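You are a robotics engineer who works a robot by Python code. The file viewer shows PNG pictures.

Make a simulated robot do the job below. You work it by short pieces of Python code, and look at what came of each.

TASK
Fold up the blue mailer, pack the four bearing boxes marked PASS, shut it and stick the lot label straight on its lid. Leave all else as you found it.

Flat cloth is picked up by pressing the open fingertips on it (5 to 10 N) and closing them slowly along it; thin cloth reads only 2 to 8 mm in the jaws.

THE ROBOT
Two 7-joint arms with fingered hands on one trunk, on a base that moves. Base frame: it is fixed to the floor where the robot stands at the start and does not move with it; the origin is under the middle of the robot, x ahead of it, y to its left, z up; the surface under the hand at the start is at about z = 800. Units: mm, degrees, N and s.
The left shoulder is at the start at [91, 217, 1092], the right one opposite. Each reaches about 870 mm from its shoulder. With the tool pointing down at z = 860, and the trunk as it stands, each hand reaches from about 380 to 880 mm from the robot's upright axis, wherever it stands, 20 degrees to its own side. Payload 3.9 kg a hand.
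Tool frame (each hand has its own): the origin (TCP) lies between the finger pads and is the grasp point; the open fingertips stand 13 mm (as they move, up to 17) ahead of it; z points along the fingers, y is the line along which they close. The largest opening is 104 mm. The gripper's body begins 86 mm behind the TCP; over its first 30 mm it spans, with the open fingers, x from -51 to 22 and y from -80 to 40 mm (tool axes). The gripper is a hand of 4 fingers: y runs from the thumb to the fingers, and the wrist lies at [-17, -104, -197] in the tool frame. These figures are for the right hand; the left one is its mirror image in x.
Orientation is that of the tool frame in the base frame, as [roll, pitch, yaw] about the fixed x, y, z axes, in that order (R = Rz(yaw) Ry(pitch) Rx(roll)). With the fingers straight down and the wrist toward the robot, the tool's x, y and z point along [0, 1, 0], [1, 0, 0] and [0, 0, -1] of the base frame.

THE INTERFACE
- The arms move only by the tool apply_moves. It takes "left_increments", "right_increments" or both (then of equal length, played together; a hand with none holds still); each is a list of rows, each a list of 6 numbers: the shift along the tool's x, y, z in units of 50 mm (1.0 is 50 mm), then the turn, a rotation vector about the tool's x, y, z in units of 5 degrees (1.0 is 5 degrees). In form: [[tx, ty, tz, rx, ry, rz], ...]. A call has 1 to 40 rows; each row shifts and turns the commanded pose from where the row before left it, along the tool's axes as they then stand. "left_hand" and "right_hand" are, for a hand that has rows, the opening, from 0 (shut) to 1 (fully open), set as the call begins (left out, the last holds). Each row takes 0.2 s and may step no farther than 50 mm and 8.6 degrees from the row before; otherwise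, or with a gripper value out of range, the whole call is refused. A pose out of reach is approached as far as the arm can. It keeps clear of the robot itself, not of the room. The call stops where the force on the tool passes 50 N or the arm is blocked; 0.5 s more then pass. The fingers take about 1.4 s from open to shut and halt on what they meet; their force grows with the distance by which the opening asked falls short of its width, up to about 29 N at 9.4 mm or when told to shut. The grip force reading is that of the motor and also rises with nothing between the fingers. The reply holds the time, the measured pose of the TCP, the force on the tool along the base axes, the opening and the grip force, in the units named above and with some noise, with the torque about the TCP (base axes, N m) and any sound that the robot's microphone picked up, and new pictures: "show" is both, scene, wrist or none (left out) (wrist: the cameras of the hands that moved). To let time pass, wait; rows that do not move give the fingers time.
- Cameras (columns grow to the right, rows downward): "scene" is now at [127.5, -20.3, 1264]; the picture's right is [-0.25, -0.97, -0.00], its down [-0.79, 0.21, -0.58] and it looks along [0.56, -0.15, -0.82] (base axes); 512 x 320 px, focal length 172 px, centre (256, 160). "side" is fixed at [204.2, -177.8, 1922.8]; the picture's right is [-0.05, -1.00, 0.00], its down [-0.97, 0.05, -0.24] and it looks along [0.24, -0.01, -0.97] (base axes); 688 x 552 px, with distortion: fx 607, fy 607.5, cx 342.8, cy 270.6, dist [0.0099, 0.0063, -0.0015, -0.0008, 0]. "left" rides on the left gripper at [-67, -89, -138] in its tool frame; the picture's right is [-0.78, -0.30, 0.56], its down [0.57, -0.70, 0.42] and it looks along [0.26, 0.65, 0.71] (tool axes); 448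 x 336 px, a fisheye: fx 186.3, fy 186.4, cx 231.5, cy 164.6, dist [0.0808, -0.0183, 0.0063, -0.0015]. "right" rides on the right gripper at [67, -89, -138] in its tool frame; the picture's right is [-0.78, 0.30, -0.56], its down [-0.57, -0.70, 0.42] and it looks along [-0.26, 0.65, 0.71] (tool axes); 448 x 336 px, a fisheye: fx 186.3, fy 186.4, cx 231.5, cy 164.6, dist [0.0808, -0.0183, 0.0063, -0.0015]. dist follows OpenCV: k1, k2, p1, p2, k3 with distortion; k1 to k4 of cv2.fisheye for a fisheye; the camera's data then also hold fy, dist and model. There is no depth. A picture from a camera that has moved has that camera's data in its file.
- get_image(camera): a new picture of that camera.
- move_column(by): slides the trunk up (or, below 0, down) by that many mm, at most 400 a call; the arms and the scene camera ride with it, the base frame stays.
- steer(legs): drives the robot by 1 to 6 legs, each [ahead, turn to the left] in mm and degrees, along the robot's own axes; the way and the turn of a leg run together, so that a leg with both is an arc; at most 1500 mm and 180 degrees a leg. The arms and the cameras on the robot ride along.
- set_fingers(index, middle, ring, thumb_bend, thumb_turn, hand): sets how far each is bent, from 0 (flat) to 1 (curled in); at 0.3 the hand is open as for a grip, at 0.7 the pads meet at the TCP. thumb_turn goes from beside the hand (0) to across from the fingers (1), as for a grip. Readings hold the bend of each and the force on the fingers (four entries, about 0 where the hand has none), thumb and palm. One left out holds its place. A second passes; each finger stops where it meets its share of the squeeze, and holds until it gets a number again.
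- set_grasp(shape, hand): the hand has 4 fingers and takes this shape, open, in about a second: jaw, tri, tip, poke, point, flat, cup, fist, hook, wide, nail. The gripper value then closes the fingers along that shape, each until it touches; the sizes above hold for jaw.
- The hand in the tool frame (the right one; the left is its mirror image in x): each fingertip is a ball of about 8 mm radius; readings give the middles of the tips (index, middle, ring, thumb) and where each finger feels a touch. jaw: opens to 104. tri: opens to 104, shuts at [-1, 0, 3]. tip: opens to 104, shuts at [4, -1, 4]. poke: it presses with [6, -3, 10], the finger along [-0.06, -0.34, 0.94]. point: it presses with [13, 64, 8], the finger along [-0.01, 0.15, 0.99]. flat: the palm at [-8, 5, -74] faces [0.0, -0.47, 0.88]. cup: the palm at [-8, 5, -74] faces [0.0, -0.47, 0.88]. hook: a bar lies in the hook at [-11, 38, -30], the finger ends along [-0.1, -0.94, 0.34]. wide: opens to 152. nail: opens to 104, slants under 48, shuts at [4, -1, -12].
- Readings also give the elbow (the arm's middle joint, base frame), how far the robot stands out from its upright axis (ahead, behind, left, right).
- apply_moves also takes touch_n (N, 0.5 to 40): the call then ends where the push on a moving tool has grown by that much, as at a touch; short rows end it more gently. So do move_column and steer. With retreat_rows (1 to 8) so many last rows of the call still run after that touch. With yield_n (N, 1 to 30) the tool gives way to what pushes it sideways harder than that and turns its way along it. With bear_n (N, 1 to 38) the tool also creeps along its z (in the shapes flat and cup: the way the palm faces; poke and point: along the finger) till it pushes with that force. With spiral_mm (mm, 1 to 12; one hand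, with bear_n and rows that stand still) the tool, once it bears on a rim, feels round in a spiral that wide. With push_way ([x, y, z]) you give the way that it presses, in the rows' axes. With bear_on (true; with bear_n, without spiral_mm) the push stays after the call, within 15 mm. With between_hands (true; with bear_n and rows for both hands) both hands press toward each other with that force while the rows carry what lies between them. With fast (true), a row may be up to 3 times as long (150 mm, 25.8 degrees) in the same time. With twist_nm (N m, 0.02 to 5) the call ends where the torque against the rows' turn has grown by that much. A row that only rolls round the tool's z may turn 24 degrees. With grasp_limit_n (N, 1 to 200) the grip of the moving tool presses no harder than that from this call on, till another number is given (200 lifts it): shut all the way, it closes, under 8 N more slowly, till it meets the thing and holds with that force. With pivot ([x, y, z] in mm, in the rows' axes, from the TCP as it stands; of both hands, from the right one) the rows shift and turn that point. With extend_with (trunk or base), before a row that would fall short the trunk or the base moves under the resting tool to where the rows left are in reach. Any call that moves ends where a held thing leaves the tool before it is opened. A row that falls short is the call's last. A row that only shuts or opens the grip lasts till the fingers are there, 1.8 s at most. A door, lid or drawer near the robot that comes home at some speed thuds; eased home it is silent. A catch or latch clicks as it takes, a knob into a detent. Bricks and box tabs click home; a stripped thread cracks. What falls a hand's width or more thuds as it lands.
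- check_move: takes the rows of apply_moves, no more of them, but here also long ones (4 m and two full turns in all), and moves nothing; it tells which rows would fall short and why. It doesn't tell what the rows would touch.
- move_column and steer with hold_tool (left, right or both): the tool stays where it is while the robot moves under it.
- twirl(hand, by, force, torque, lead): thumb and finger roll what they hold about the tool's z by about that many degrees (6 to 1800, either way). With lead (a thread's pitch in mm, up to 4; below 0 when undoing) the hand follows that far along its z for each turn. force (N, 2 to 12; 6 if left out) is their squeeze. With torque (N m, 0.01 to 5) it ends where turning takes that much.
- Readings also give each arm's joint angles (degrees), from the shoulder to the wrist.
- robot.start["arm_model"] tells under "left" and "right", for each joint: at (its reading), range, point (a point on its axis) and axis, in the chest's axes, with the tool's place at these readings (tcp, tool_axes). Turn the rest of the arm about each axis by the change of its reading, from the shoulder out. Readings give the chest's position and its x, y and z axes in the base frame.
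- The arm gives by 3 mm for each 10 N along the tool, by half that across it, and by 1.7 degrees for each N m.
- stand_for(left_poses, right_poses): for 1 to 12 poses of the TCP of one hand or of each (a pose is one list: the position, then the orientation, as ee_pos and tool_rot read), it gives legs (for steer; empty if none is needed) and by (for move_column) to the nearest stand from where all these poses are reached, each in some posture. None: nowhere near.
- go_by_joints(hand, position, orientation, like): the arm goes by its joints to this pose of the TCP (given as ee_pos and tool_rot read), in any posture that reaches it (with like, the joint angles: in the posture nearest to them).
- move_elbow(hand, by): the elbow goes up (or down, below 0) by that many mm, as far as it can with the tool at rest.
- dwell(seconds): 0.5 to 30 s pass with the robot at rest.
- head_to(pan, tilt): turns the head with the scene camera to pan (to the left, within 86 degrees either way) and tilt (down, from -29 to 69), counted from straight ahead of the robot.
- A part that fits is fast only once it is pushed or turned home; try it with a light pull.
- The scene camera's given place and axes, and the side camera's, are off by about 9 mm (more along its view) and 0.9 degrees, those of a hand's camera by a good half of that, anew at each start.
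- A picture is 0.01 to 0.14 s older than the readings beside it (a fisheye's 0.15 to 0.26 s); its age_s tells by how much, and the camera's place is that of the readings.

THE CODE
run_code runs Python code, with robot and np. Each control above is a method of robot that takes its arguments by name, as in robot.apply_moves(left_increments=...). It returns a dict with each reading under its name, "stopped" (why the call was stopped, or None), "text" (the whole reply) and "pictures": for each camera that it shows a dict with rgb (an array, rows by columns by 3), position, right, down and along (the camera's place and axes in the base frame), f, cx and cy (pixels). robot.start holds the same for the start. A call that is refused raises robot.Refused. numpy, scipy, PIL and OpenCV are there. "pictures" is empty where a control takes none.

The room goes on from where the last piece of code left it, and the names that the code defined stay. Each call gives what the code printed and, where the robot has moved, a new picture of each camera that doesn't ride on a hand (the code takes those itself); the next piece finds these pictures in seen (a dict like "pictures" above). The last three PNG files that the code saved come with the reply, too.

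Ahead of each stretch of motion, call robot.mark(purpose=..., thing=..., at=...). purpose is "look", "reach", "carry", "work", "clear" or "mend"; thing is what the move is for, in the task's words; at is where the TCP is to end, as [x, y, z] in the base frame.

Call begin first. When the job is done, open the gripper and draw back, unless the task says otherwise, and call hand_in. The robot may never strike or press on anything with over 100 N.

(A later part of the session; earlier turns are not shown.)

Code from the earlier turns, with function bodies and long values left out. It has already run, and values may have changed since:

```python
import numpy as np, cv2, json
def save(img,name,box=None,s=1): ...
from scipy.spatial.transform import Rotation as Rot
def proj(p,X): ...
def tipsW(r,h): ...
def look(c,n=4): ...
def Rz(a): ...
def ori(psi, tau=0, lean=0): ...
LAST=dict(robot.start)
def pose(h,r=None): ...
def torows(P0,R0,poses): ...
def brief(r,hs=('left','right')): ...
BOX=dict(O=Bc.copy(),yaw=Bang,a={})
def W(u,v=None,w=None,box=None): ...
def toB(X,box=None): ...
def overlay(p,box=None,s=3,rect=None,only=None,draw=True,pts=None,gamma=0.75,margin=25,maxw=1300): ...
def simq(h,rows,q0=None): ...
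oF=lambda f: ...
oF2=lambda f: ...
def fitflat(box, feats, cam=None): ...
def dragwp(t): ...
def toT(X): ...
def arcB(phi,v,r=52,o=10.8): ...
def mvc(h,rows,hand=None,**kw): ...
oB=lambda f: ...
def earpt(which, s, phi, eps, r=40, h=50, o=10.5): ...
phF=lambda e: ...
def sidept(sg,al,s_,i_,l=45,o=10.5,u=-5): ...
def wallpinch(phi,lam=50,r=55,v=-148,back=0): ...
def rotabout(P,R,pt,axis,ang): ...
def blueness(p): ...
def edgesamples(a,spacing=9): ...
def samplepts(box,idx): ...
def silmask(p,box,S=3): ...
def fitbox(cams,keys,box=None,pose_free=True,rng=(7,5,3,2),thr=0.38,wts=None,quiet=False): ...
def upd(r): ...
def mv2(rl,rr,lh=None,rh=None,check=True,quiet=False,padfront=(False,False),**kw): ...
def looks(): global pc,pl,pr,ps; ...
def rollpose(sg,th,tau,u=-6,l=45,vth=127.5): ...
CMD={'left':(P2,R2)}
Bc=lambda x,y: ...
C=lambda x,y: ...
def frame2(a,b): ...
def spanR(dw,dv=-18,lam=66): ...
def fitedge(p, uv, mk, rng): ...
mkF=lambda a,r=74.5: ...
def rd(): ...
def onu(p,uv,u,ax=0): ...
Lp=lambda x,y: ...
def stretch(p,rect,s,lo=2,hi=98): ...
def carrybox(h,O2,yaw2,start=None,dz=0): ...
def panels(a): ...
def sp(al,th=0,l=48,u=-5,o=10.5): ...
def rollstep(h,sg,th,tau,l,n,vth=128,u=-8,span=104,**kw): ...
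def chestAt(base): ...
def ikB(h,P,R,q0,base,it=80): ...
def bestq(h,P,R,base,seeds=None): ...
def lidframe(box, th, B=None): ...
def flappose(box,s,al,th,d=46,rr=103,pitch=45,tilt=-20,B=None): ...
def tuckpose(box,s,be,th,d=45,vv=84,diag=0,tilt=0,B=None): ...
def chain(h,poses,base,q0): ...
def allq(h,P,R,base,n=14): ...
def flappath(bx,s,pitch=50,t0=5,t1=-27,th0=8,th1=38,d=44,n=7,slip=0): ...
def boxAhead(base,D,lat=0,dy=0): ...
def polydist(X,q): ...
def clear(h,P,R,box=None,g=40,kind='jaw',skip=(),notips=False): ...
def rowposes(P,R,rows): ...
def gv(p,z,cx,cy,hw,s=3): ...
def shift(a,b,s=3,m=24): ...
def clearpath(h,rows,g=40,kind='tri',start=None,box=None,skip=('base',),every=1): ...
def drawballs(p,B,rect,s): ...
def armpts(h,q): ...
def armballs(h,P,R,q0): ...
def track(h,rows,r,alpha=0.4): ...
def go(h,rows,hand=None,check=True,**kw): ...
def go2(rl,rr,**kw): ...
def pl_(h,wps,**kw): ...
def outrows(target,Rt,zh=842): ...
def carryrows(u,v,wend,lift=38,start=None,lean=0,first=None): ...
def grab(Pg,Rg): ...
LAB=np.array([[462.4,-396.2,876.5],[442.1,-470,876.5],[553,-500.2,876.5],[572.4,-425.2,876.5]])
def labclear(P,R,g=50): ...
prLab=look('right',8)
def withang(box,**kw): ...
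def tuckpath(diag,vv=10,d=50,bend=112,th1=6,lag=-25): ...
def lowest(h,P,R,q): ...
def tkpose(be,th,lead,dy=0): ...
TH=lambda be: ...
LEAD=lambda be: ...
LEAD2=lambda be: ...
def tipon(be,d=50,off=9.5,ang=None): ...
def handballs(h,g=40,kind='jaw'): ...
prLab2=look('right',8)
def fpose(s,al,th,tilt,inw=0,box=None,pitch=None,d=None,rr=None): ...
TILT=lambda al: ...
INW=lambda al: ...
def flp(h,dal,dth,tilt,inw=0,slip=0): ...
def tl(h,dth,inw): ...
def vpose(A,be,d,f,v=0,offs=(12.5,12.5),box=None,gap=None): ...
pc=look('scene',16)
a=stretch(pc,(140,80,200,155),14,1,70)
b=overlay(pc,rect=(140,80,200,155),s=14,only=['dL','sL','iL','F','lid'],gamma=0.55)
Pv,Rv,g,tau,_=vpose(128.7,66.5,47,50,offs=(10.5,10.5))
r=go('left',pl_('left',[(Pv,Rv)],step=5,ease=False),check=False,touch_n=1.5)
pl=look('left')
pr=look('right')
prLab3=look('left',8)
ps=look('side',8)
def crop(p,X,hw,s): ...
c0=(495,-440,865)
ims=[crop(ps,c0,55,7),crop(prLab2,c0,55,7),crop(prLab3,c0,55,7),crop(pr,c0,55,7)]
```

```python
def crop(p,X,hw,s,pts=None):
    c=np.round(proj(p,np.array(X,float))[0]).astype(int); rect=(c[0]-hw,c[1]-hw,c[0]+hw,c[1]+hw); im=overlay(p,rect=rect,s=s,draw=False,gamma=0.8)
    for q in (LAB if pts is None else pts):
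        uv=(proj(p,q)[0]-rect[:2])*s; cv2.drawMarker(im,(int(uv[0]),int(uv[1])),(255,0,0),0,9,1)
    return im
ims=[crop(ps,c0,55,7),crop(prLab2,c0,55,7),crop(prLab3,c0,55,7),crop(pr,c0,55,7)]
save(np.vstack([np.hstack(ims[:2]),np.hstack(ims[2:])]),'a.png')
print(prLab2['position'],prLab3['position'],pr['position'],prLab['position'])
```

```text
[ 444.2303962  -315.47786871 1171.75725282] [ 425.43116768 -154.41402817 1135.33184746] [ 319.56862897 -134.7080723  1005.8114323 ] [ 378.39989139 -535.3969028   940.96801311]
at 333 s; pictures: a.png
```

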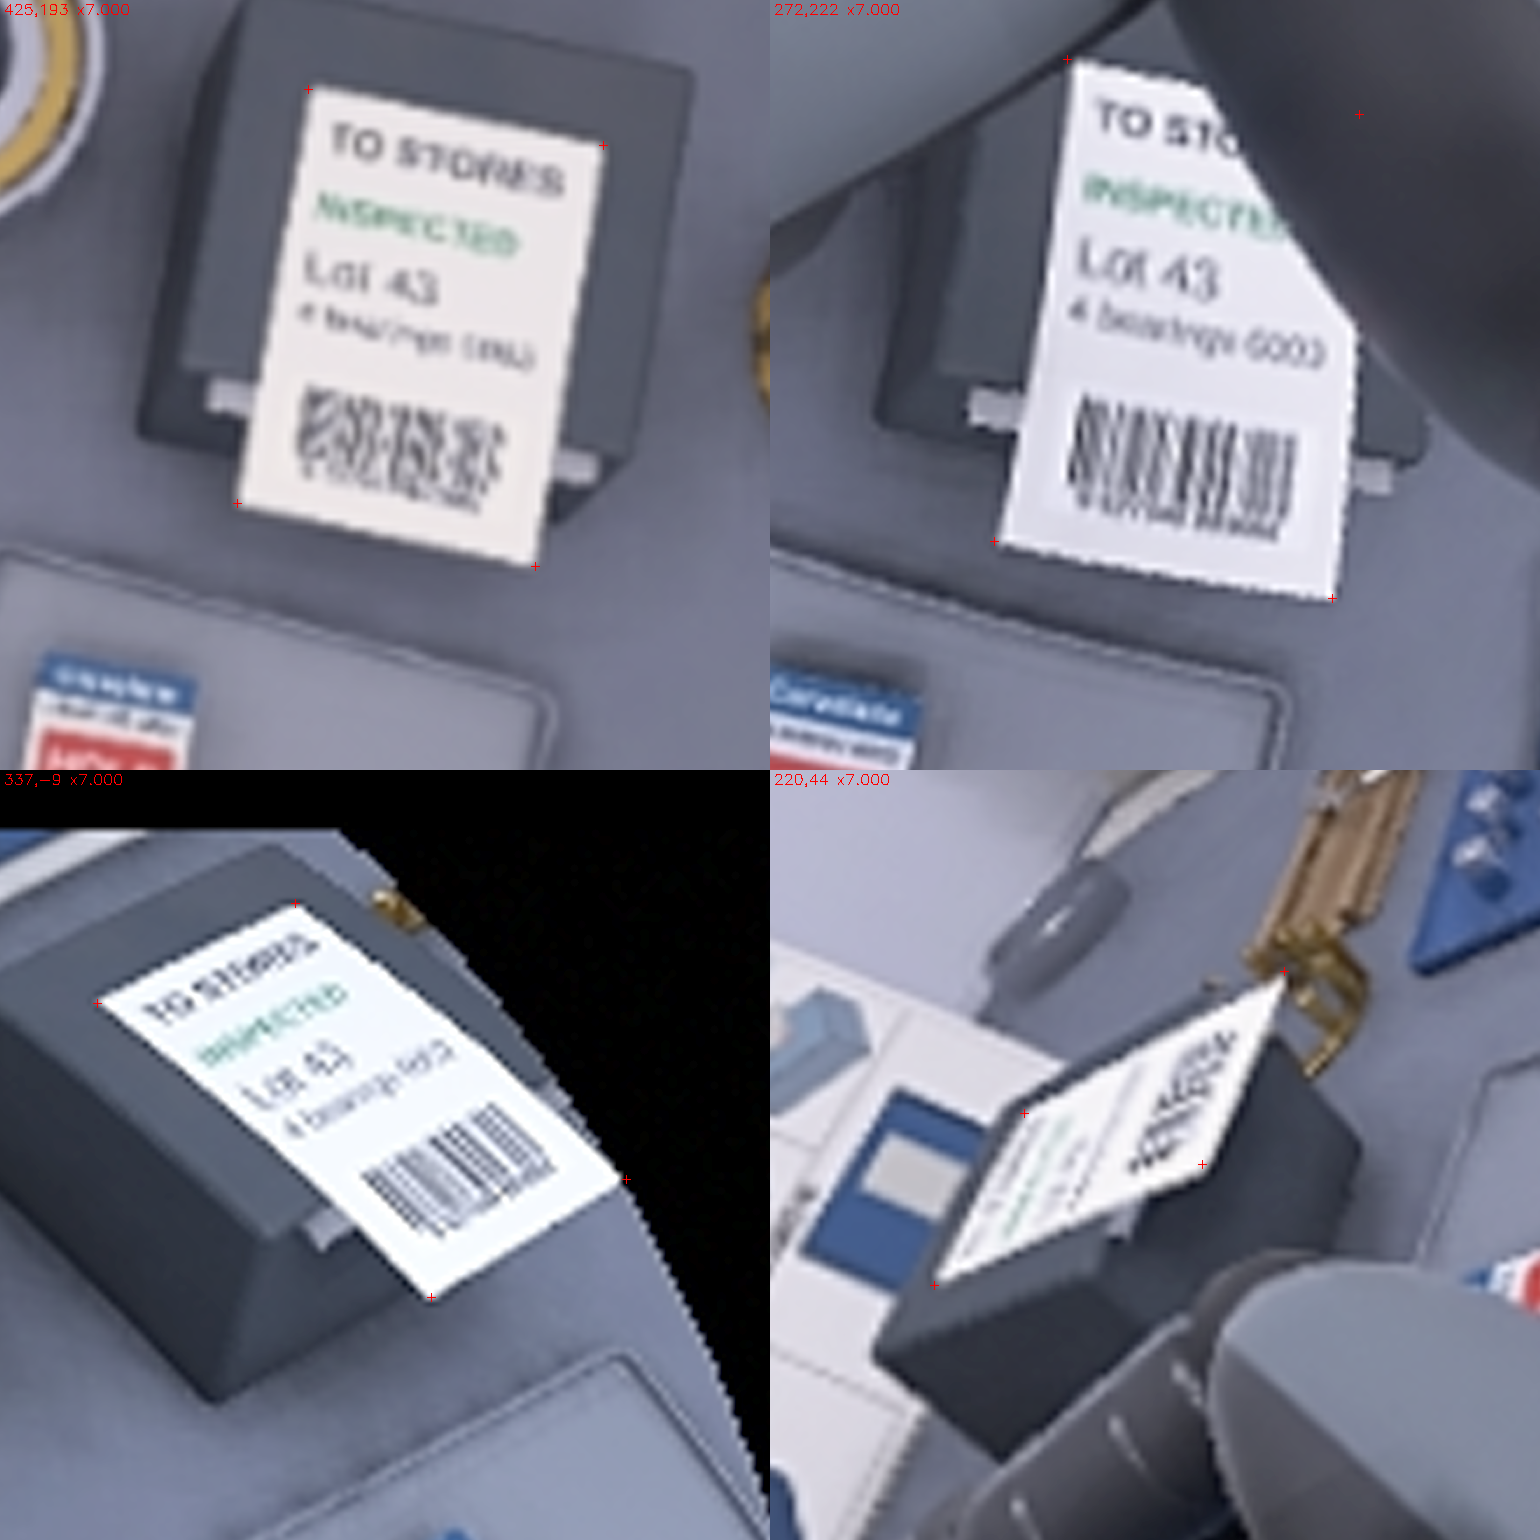

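```python
LYAW=-15.0; LC=(LAB[0]+LAB[1])/2; LAXIS=Rz(LYAW)[:,0]
def labpose(p=5,depth=11.5,lat=0,dz=0,back=0):
    R=ori(LYAW+180,-(90-p)); X=LC+LAXIS*(depth-back)+Rz(LYAW)[:,1]*lat+np.array([0,0,dz]); return X-R@np.array([0,0,3.5]),R
Pg,Rg=labpose(); print(Pg.round(),Rg.round(2))
base1=(-130.5,-6.3,-10.6,0)
Rp=ori(BOX['yaw']+180,-(90-24)); Pp=W(-39,-22.5,120)
for nm,(P,R) in (('grasp',(Pg,Rg)),('standby',labpose(8,back=60,dz=10)),('place',(Pp,Rp))):
    print(nm,'wrist',(P+R@np.array([-17,-104,-197])).round())
    for m,q in allq('right',P,R,base1,20)[:5]:
        pts,axs=armpts('right',q); print('   ',m,q,'elbow',pts[3].round())
```

```text
[ 460. -435.  877.] [[-0.26 -0.08  0.96]
 [-0.97  0.02 -0.26]
 [ 0.   -1.   -0.09]]
grasp wrist [ 284. -370.  998.]
    37 [  65.   84.  -72.  104. -127.   45.   60.] elbow [  -5. -517. 1109.]
    34 [  42.   78.  -43.  103. -130.   52.   50.] elbow [ -19. -521. 1049.]
    26 [  44.   81.  -62.  118.   30.  -52. -104.] elbow [ -26. -523. 1055.]
    26 [ 61.  85. -82. 118.  29. -46. -95.] elbow [ -16. -521. 1097.]
    3 [ 29. -20.  22. 108. -17. -79. 164.] elbow [  62. -167.  839.]
standby wrist [ 232. -356. 1017.]
    29 [  32.   85.  -33.  115. -127.   57.   52.] elbow [ -59. -529. 1063.]
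    28 [  52.   91.  -56.  116. -125.   51.   59.] elbow [ -48. -526. 1110.]
    14 [  33.   88.  -50.  130.   33.  -56. -104.] elbow [ -67. -530. 1069.]
    13 [ 57.  94. -77. 131.  32. -50. -95.] elbow [ -57. -526. 1118.]
    9 [-48. 138.  21. 124.  27. -30. -66.] elbow [ -24. -463. 1230.]
place wrist [ 316.  -63. 1097.]
    46 [ 104.   43.  -91.   93. -100.   69.   76.] elbow [ 164. -359. 1188.]
    29 [ 98.  45. -90. 115.  69. -74. -85.] elbow [ 162. -377. 1162.]
at 333 s; pictures: none, as the robot has not moved
```

```python
P0,R0=CMD['right']; print(toB(P0).round(1))
R1=Rot.from_rotvec(np.radians(12)*Rz(BOX['yaw'])[:,1]).as_matrix()@R0
wps=[(P0-R0[:,2]*45+np.array([0,0,4.]),R0),(W(-72,-175,158),R0),(W(-55,-235,195),R1)]
rr=[[0.]*6]*2+pl_('right',wps,step=28,blend=22); print(len(rr))
clearpath('right',rr,g=45,kind='tri',start=CMD['right']); print(simq('right',rr))
print(robot.check_move(right_increments=rr)['text'][:200])
```

```text
[ -20.8 -102.4  120.6]
11
0:(5, 'sR')/(85, 'tuck') 1:(5, 'sR')/(85, 'tuck') 2:(8, 'sR')/(93, 'tuck') 3:(14, 'oR')/(108, 'tuck') 4:(22, 'dR')/(124, 'tuck') 5:(23, 'tuck')/(132, 'tuck') 6:(35, 'tuck')/(140, 'tuck') 7:(53, 'tuck')/(146, 'tuck') 8:(74, 'tuck')/(153, 'tuck') 9:(90, 'tuck')/(161, 'tuck') 10:(98, 'tuck')/(165, 'tuck')
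([(19, 0), (19, 0), (20, 0), (20, 0), (21, 0), (21, 0), (20, 0), (17, 0), (14, 0), (13, 0), (13, 0)], array([ 10.,  -0., -19., 131., -37., -80., 116.]))
every row is in reach
right fingertips at the last pose, as now bent (base frame): [[402.0, -319.0, 1003.0], [397.0, -318.0, 986.0], [326.0, -311.0, 990.0], [397.0, -302.0, 999.0]]
at 333 s; pictures: scene, side
```

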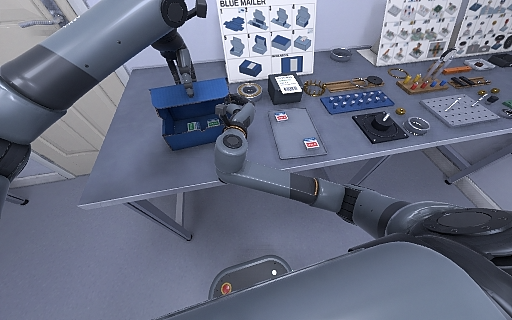

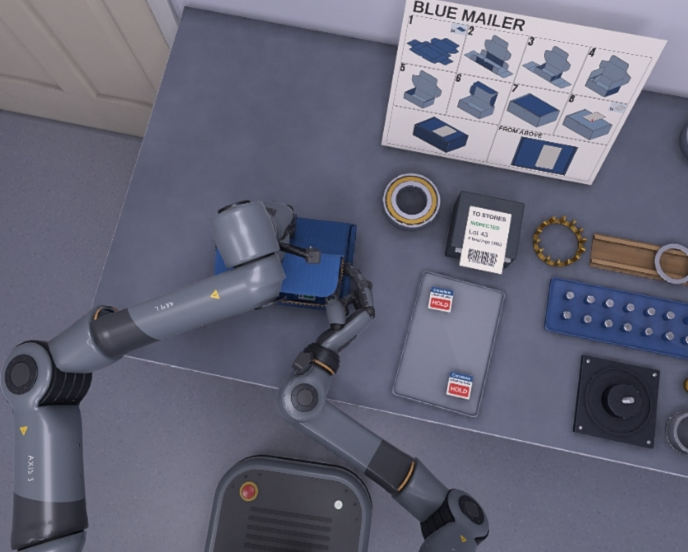

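```python
robot.mark(purpose='clear',thing='dust flaps of the blue mailer',at=[float(x) for x in wps[-1][0]])
r=go('right',rr,hand=0.35); brief(r,('left',))
looks(); BOX['a'].update(tuck=68); fitbox([ps,pc,pr],['lid','tuck','dR'],rng=(5,4,3,2))
TL=tipsW(r,'left'); print(toB(TL).round(1))
save(overlay(pr,rect=(0,100,300,336),s=4.2,gamma=0.6,pts=TL),'a.png'); save(overlay(pc,gamma=0.6,pts=TL),'c.png')
```

```text
t=337.4 stopped=None
right pos [396.8, -311.5, 998.2] rot [-146.8, -70.2, -26.0] F [0.0, -0.3, 0.4] T [-0.01, 0.0, 0.0] gap 35.0 grip 0.1 ff [0.0, 0.0, 0.1, 0.0, 0.0, 0.1] q [15, 26, -26, 133, -24, -89, 137]
left_touch: [[-10.9, 40.7, 9.6], [10.1, 45.2, 12.7], None, None]
right joints allow a turn about the tool's z of: [50.0, -140.0]
t=337.4 stopped=None
left pos [474.5, -84.1, 975.9] rot [-161.1, 0.1, 80.1] F [0.9, -0.3, 0.6] T [0.04, -0.08, -0.01] gap 78.2 grip 0.1 ff [0.7, 0.9, 0.0, 0.0, 0.1, 0.0] q [78, 39, -52, 92, 70, -100, 64]
left_touch: [[-10.9, 40.7, 9.6], [10.1, 45.2, 12.7], None, None]
right joints allow a turn about the tool's z of: [50.0, -140.0]
O [491.5 -88.8] yaw -9.43 {'lid': np.float64(42.0), 'tuck': np.float64(57.4), 'dR': np.float64(92.3)} n [122, 185, 78] med 0.52
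[[ 23.8  -9.8 155.3]
 [ 23.7  12.7 154.7]
 [ 20.4  33.9 160.7]
 [-61.8   2.4 185.9]]
at 337 s; pictures: scene, side, a.png, c.png
```

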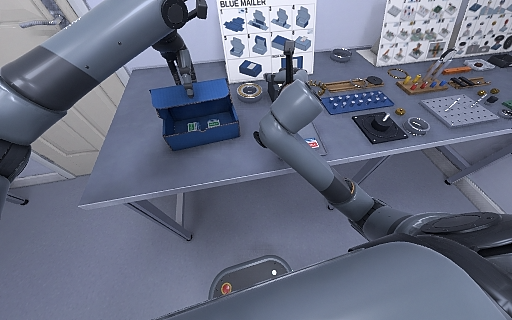

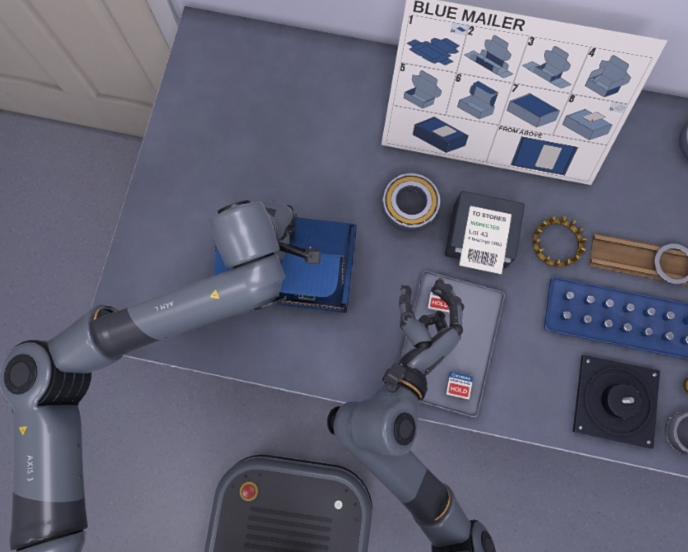

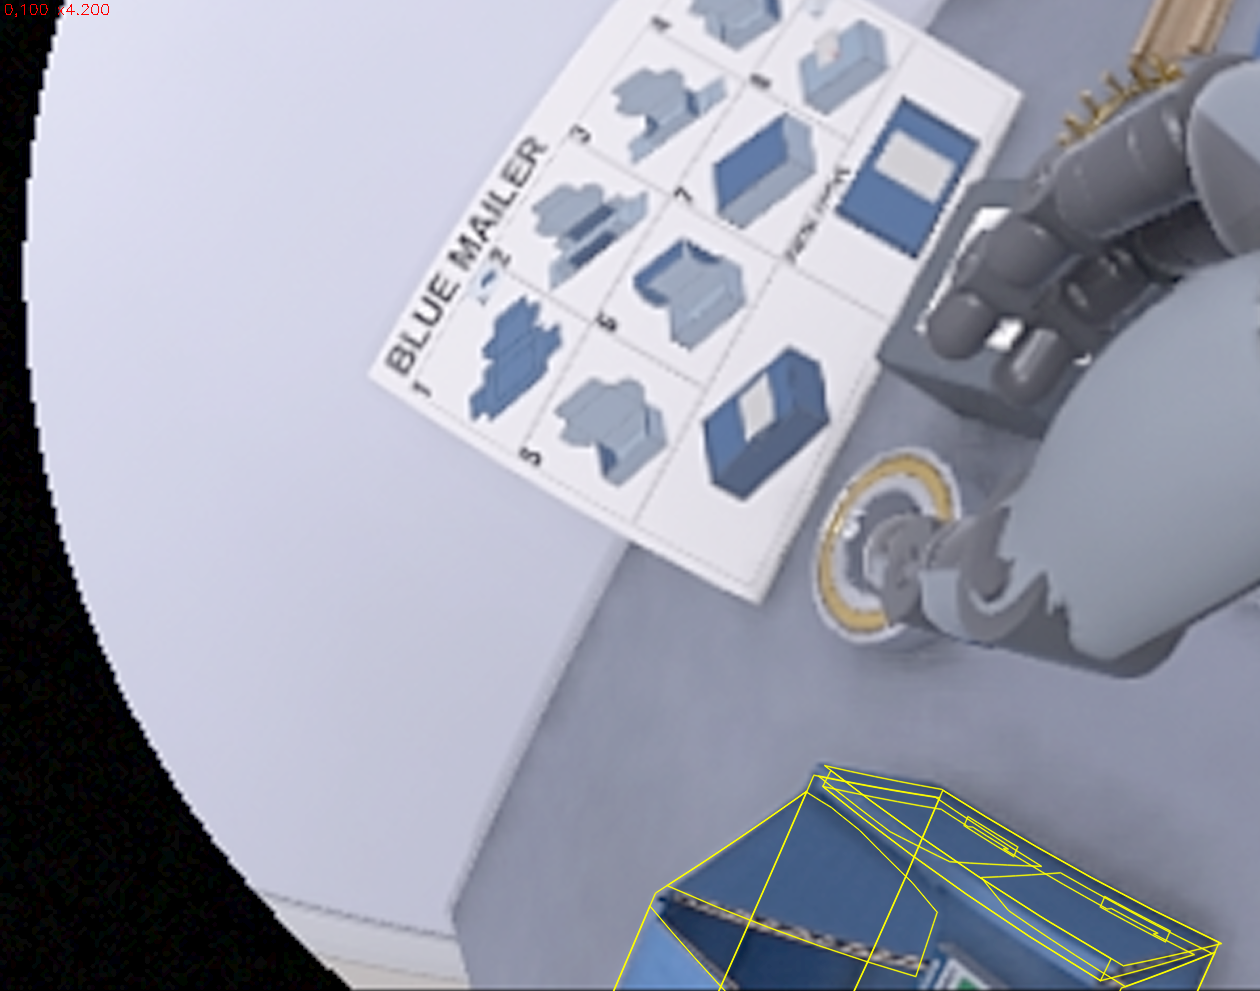

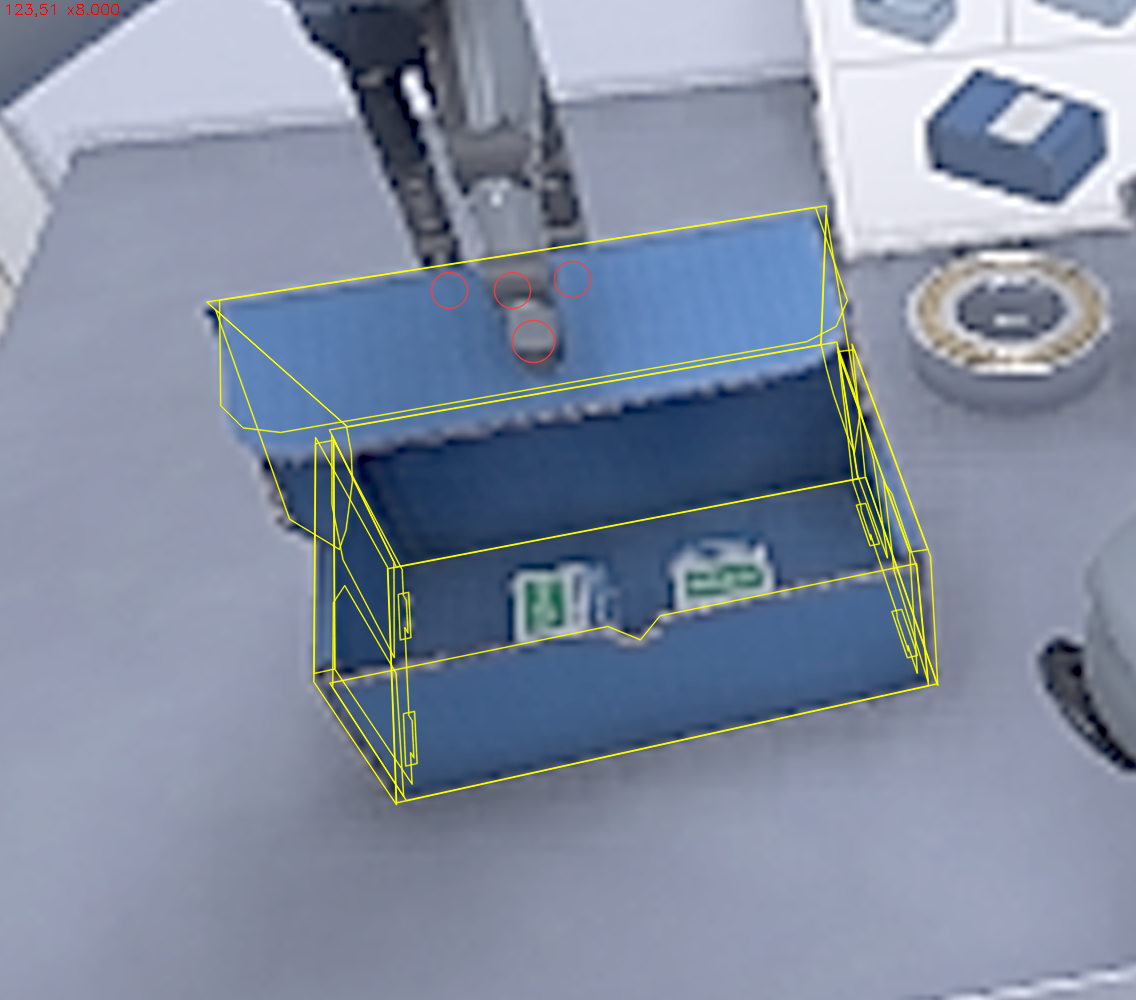

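```python
BOX['a'].update(tuck=66,dR=89.5,dL=89)
for Bq in (86.3,88,90):
    b=withang(BOX,B=Bq,lid=128.7-Bq); fitbox([ps,pc,pl,pr],['lid'],box=b,rng=(4,3,2))
    H,rv,nv=lidframe(b,b['a']['lid']); C=H+144.5*rv
    P,R=pose('left'); t=toB(P+np.array([x for x in LAST['left_touch'] if x is not None])@R.T,b); print('  A',round(Bq+b['a']['lid'],1),'touch off lid',(-(t-C)@nv).round(1),'from crease',(-(t-C)@rv).round(1),'C',C.round(1))
BOX['a'].update(B=89,lid=40); fitbox([ps,pc,pl,pr],['lid'],rng=(4,3,2))
save(overlay(ps,gamma=0.6),'a.png'); save(overlay(pl,rect=(100,80,400,336),s=4,gamma=0.6,only=['lid','tuck','B','sR']),'b.png')
```

```text
O [491.5 -88.8] yaw -9.42 {'lid': np.float64(42.0)} n [123, 182, 80, 78] med 0.47
  A 128.3 touch off lid [-0.2 -0.2] from crease [46.2 51.8] C [-10.8   0.  187.7]
O [491.8 -88.8] yaw -9.32 {'lid': np.float64(40.0)} n [122, 185, 88, 78] med 0.67
  A 128.0 touch off lid [0.6 0.6] from crease [47.5 53.1] C [-12.3   0.  188.4]
O [491.5 -88.8] yaw -9.35 {'lid': np.float64(37.4)} n [101, 191, 95, 77] med 0.63
  A 127.4 touch off lid [1.9 2. ] from crease [49.3 54.9] C [-13.7   0.  189.4]
O [491.7 -88.8] yaw -9.32 {'lid': np.float64(38.7)} n [122, 185, 98, 77] med 0.7
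at 337 s; pictures: a.png, b.png
```

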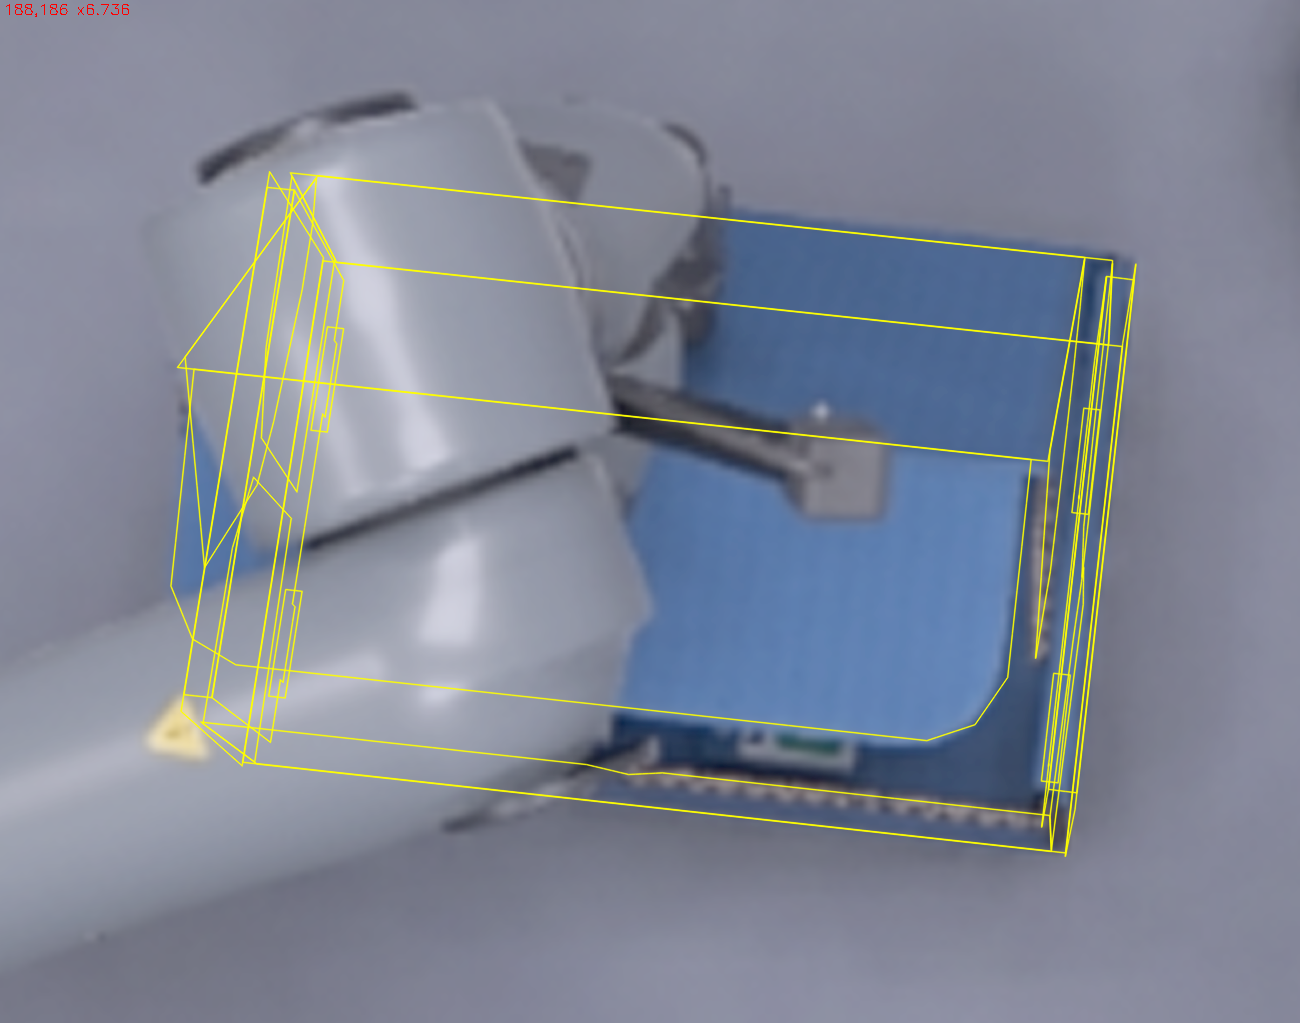

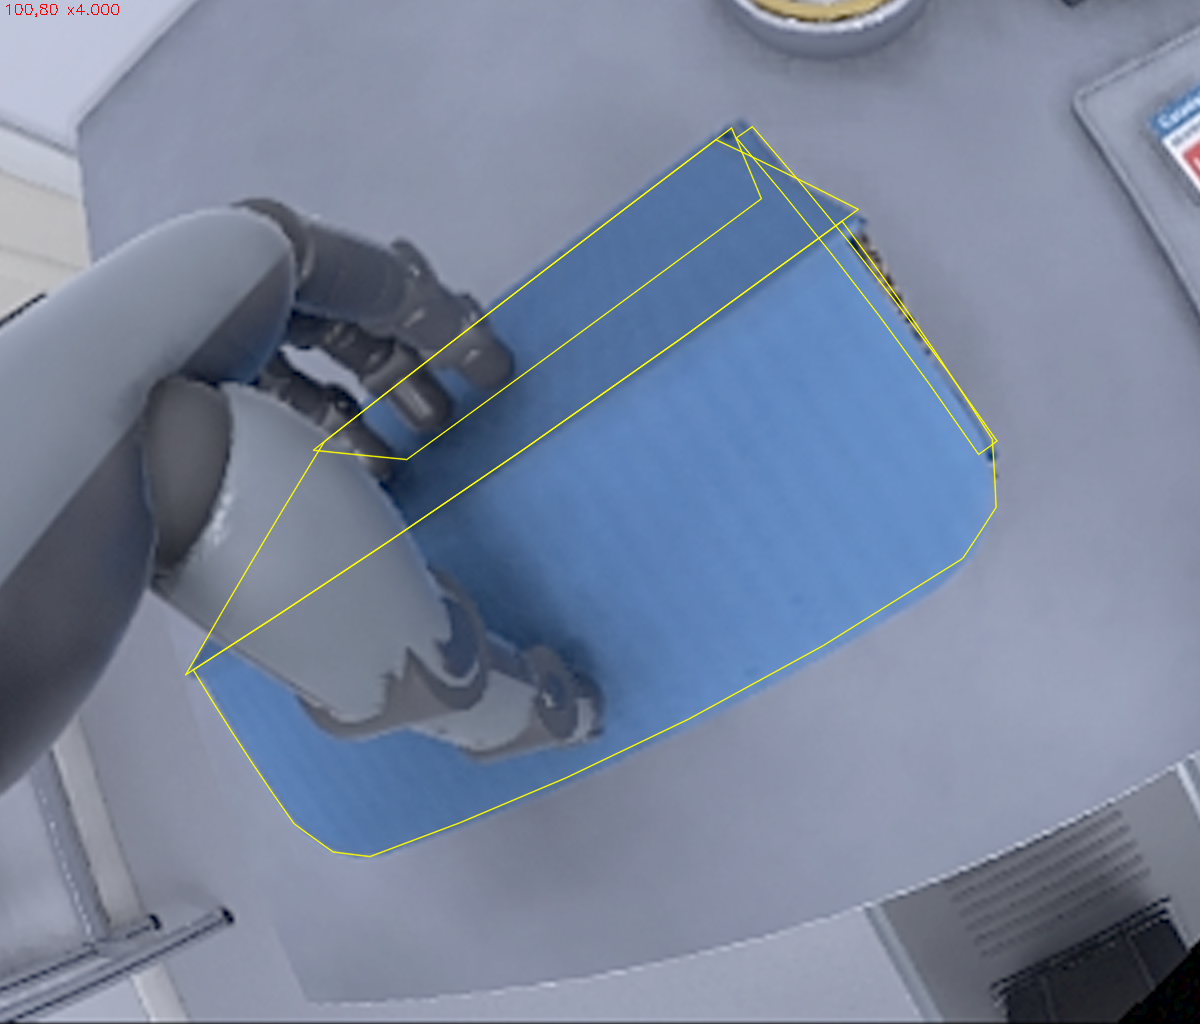

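```python
BOX['a'].update(B=87.5,lid=41.3); OFF=(8.5,8.0)
def vstage(S0,S1,n):
    S0=np.array(S0,float);S1=np.array(S1,float); t=np.linspace(0,1,n+1)[1:]
    out=[vpose(*(S0+(S1-S0)*k),v=1.5,offs=OFF) for k in t]; return [(o[0],o[1]) for o in out],out[-1][2],out[-1][4]
Ss=[(129,66.5,49,48),(137,84,49,45),(145,99,48,41),(149.5,105,47,39)]
for S in Ss: P,R,g,tau,tip=vpose(*S,offs=OFF); print(S,toB(P).round(1),round(g,1),round(tau,1),tip.round())
print(toB(CMD['left'][0]).round(1))
allp=[]
for a,b,n in zip(Ss[:-1],Ss[1:],(5,5,3)): allp+=vstage(a,b,n)[0]
allp+=vstage(Ss[-1],(157,103,47,39),3)[0]
print(robot.check_move(left_increments=torows(*CMD['left'],allp))['text'][:200])
robot.mark(purpose='work',thing='lid of the blue mailer',at=[float(x) for x in allp[-1][0]])
pp,g,tip=vstage(Ss[0],Ss[1],5)
r=go('left',torows(*CMD['left'],pp),hand=(g+0.5)/104,grasp_limit_n=20)
pp,g,tip=vstage(Ss[1],Ss[2],5)
if r['stopped'] is None and np.linalg.norm(r['left_wrist_force'])<12:
    r=go('left',torows(*CMD['left'],pp),hand=(g+0.5)/104)
looks(); BOX['a'].update(lid=57,tuck=97); fitbox([ps,pc,pl,pr],['lid','tuck'],rng=(7,5,4,3,2))
TL=tipsW(r,'left'); print(toB(TL).round(1))
save(overlay(pr,rect=(100,220,400,336),s=4.2,gamma=0.6,pts=TL),'a.png'); save(overlay(pl,rect=(100,80,400,336),s=4,gamma=0.6,only=['lid','tuck','F','sR']),'b.png'); save(overlay(pc,gamma=0.6,pts=TL),'c.png')
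```

```text
(129, 66.5, 49, 48) [-19.2   0.  171.5] 74.2 -17.7 [-80.   0. 168.]
(137, 84, 49, 45) [-30.6  -0.  151.2] 64.9 0.6 [-81.   0. 128.]
(145, 99, 48, 41) [-37.5   0.  132.4] 54.5 18.6 [-71.   0.  95.]
(149.5, 105, 47, 39) [-40.4   0.  122.9] 49.7 27.3 [-66.   0.  81.]
[-17.8   1.7 173.8]
every row is in reach
left fingertips at the last pose, as now bent (base frame): [[485.0, -98.0, 930.0], [489.0, -76.0, 930.0], [486.0, -53.0, 931.0], [412.0, -74.0, 881.0]]
t=338.8 stopped=None
left pos [462.6, -82.6, 953.4] rot [179.0, -0.1, 80.4] F [1.2, -0.2, 2.3] T [0.0, -0.06, 0.04] gap 62.4 grip 3.8 ff [2.1, 1.2, 0.0, 0.0, 1.8, 0.0] q [70, 46, -57, 113, 49, -92, 75]
left_touch: [[-9.7, 33.7, 8.7], [10.8, 37.4, 9.8], None, [0.0, -32.6, 9.4]]
left joints allow a turn about the tool's z of: [160.0, -130.0]
t=340.3 stopped=None
left pos [455.9, -82.2, 935.5] rot [161.3, 0.1, 80.6] F [-0.2, 0.9, 2.7] T [0.0, 0.05, 0.04] gap 51.8 grip 1.2 ff [1.2, 0.5, 0.0, 0.0, 2.1, 0.1] q [64, 50, -64, 123, 23, -88, 85]
left_touch: [[-10.8, 27.8, 8.9], [10.5, 28.3, 8.2], None, [1.4, -29.1, 7.5]]
left joints allow a turn about the tool's z of: [250.0, -80.0]
O [492.6 -88.5] yaw -9.90 {'lid': np.float64(57.5), 'tuck': np.float64(97.1)} n [188, 123, 137, 64] med 0.57
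[[ -3.7 -10.1 141. ]
 [ -4.6  11.3 140.3]
 [ -5.4  32.2 142.7]
 [-68.9   0.3 120.1]]
at 340 s; pictures: scene, side, a.png, b.png, c.png
```

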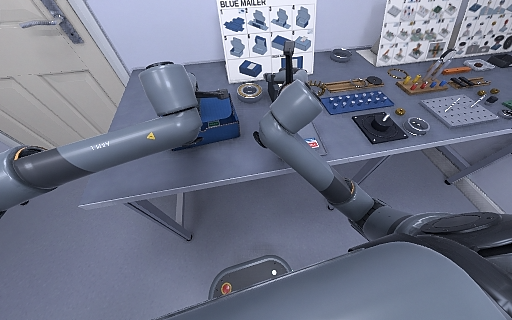

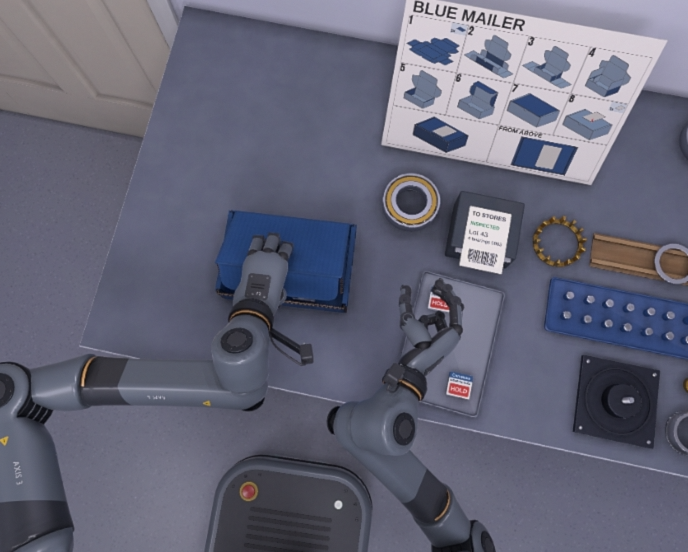

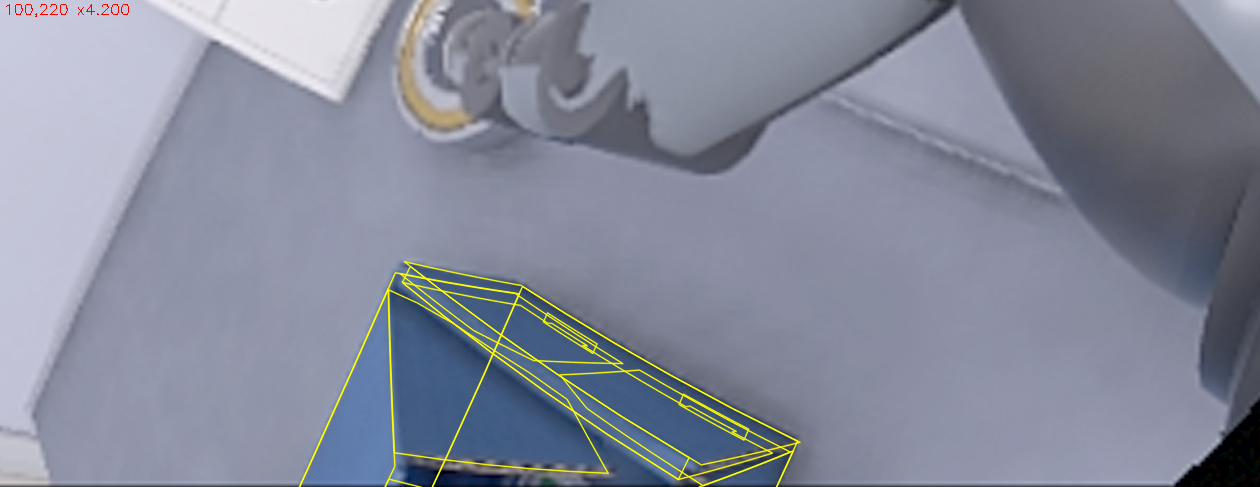

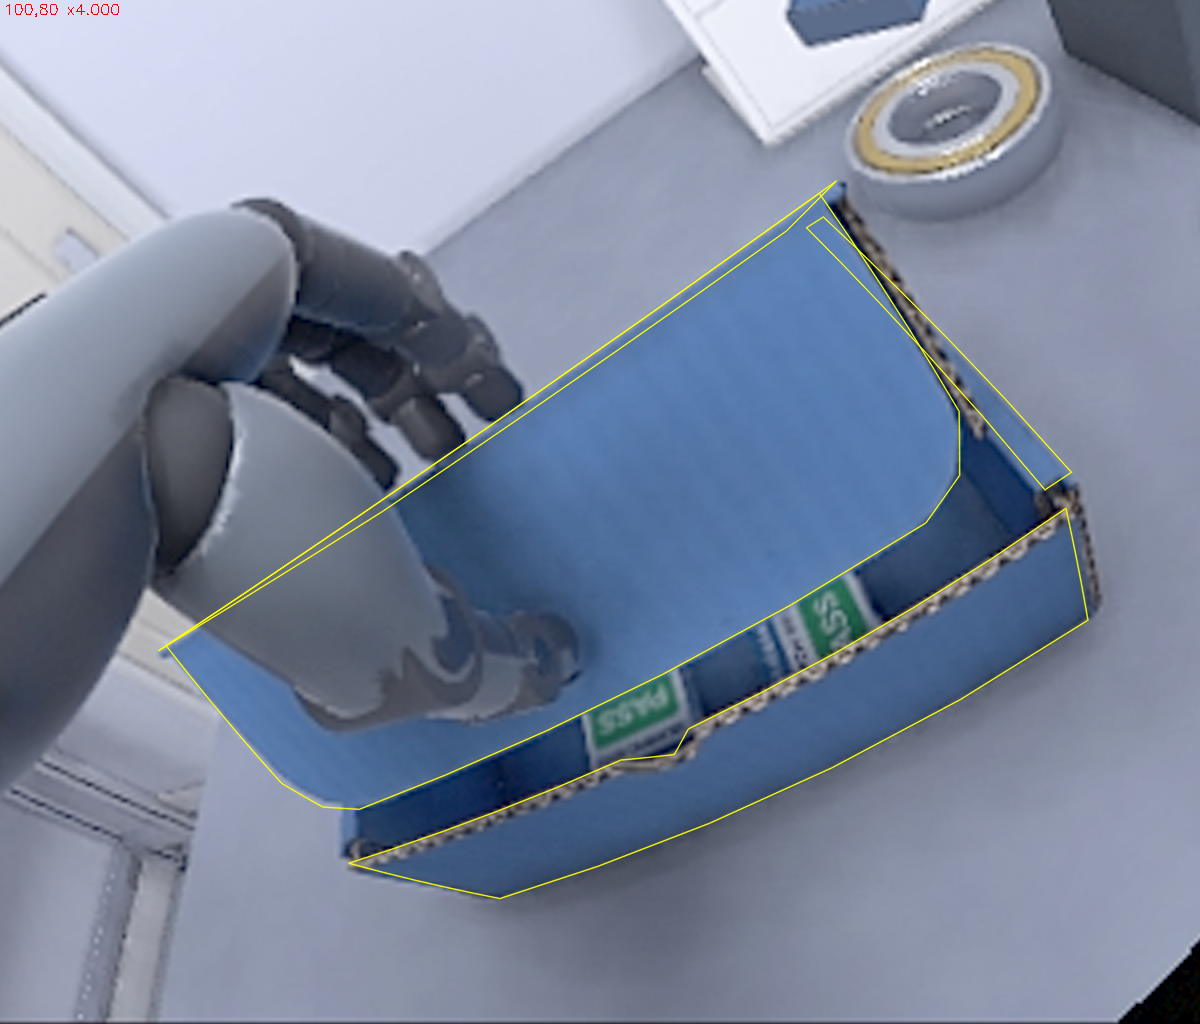

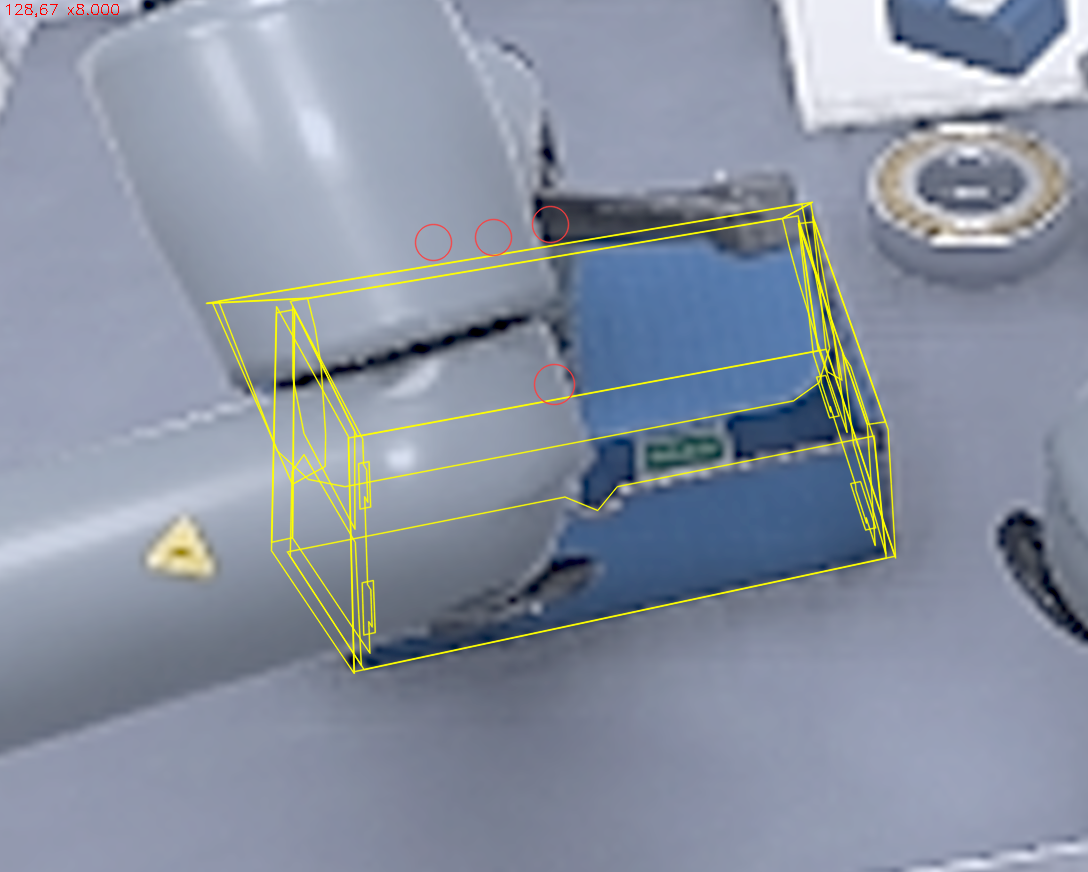

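```python
pp=vstage(Ss[2],Ss[3],3)[0]+vstage(Ss[3],(158,103,46,40),5)[0]
r=go('left',torows(*CMD['left'],pp),hand=50.5/104,touch_n=5)
looks(); BOX['a'].update(lid=70,tuck=101); fitbox([ps,pc,pl,pr],['lid'],rng=(7,5,4,3,2))
TL=tipsW(r,'left'); print(toB(TL).round(1))
save(overlay(pl,rect=(100,80,400,336),s=4,gamma=0.6,draw=False),'a.png'); save(overlay(pl,rect=(100,80,400,336),s=4,gamma=0.6,only=['lid','tuck','F','sR']),'b.png'); save(overlay(ps,gamma=0.6,draw=False),'c.png')
```

```text
t=342.4 stopped=None
left pos [447.3, -79.9, 907.5] rot [146.4, -0.1, 79.9] F [-2.9, 0.9, 2.4] T [0.03, 0.01, 0.0] gap 50.3 grip 1.0 ff [1.1, 0.5, 0.0, 0.0, 2.5, 0.1] q [58, 51, -74, 125, -3, -85, 93]
left_touch: [[-10.5, 27.0, 8.1], [11.0, 27.3, 8.2], None, [0.4, -29.1, 7.3]]
left joints allow a turn about the tool's z of: [90.0, -40.0]
O [493.1 -88.6] yaw -10.04 {'lid': np.float64(69.6)} n [187, 124, 123, 61] med 0.52
[[-16.6  -9.4 120.2]
 [-16.7  11.8 120.8]
 [-19.2  32.  123.5]
 [-73.7   0.2  83. ]]
at 342 s; pictures: scene, side, a.png, b.png, c.png
```

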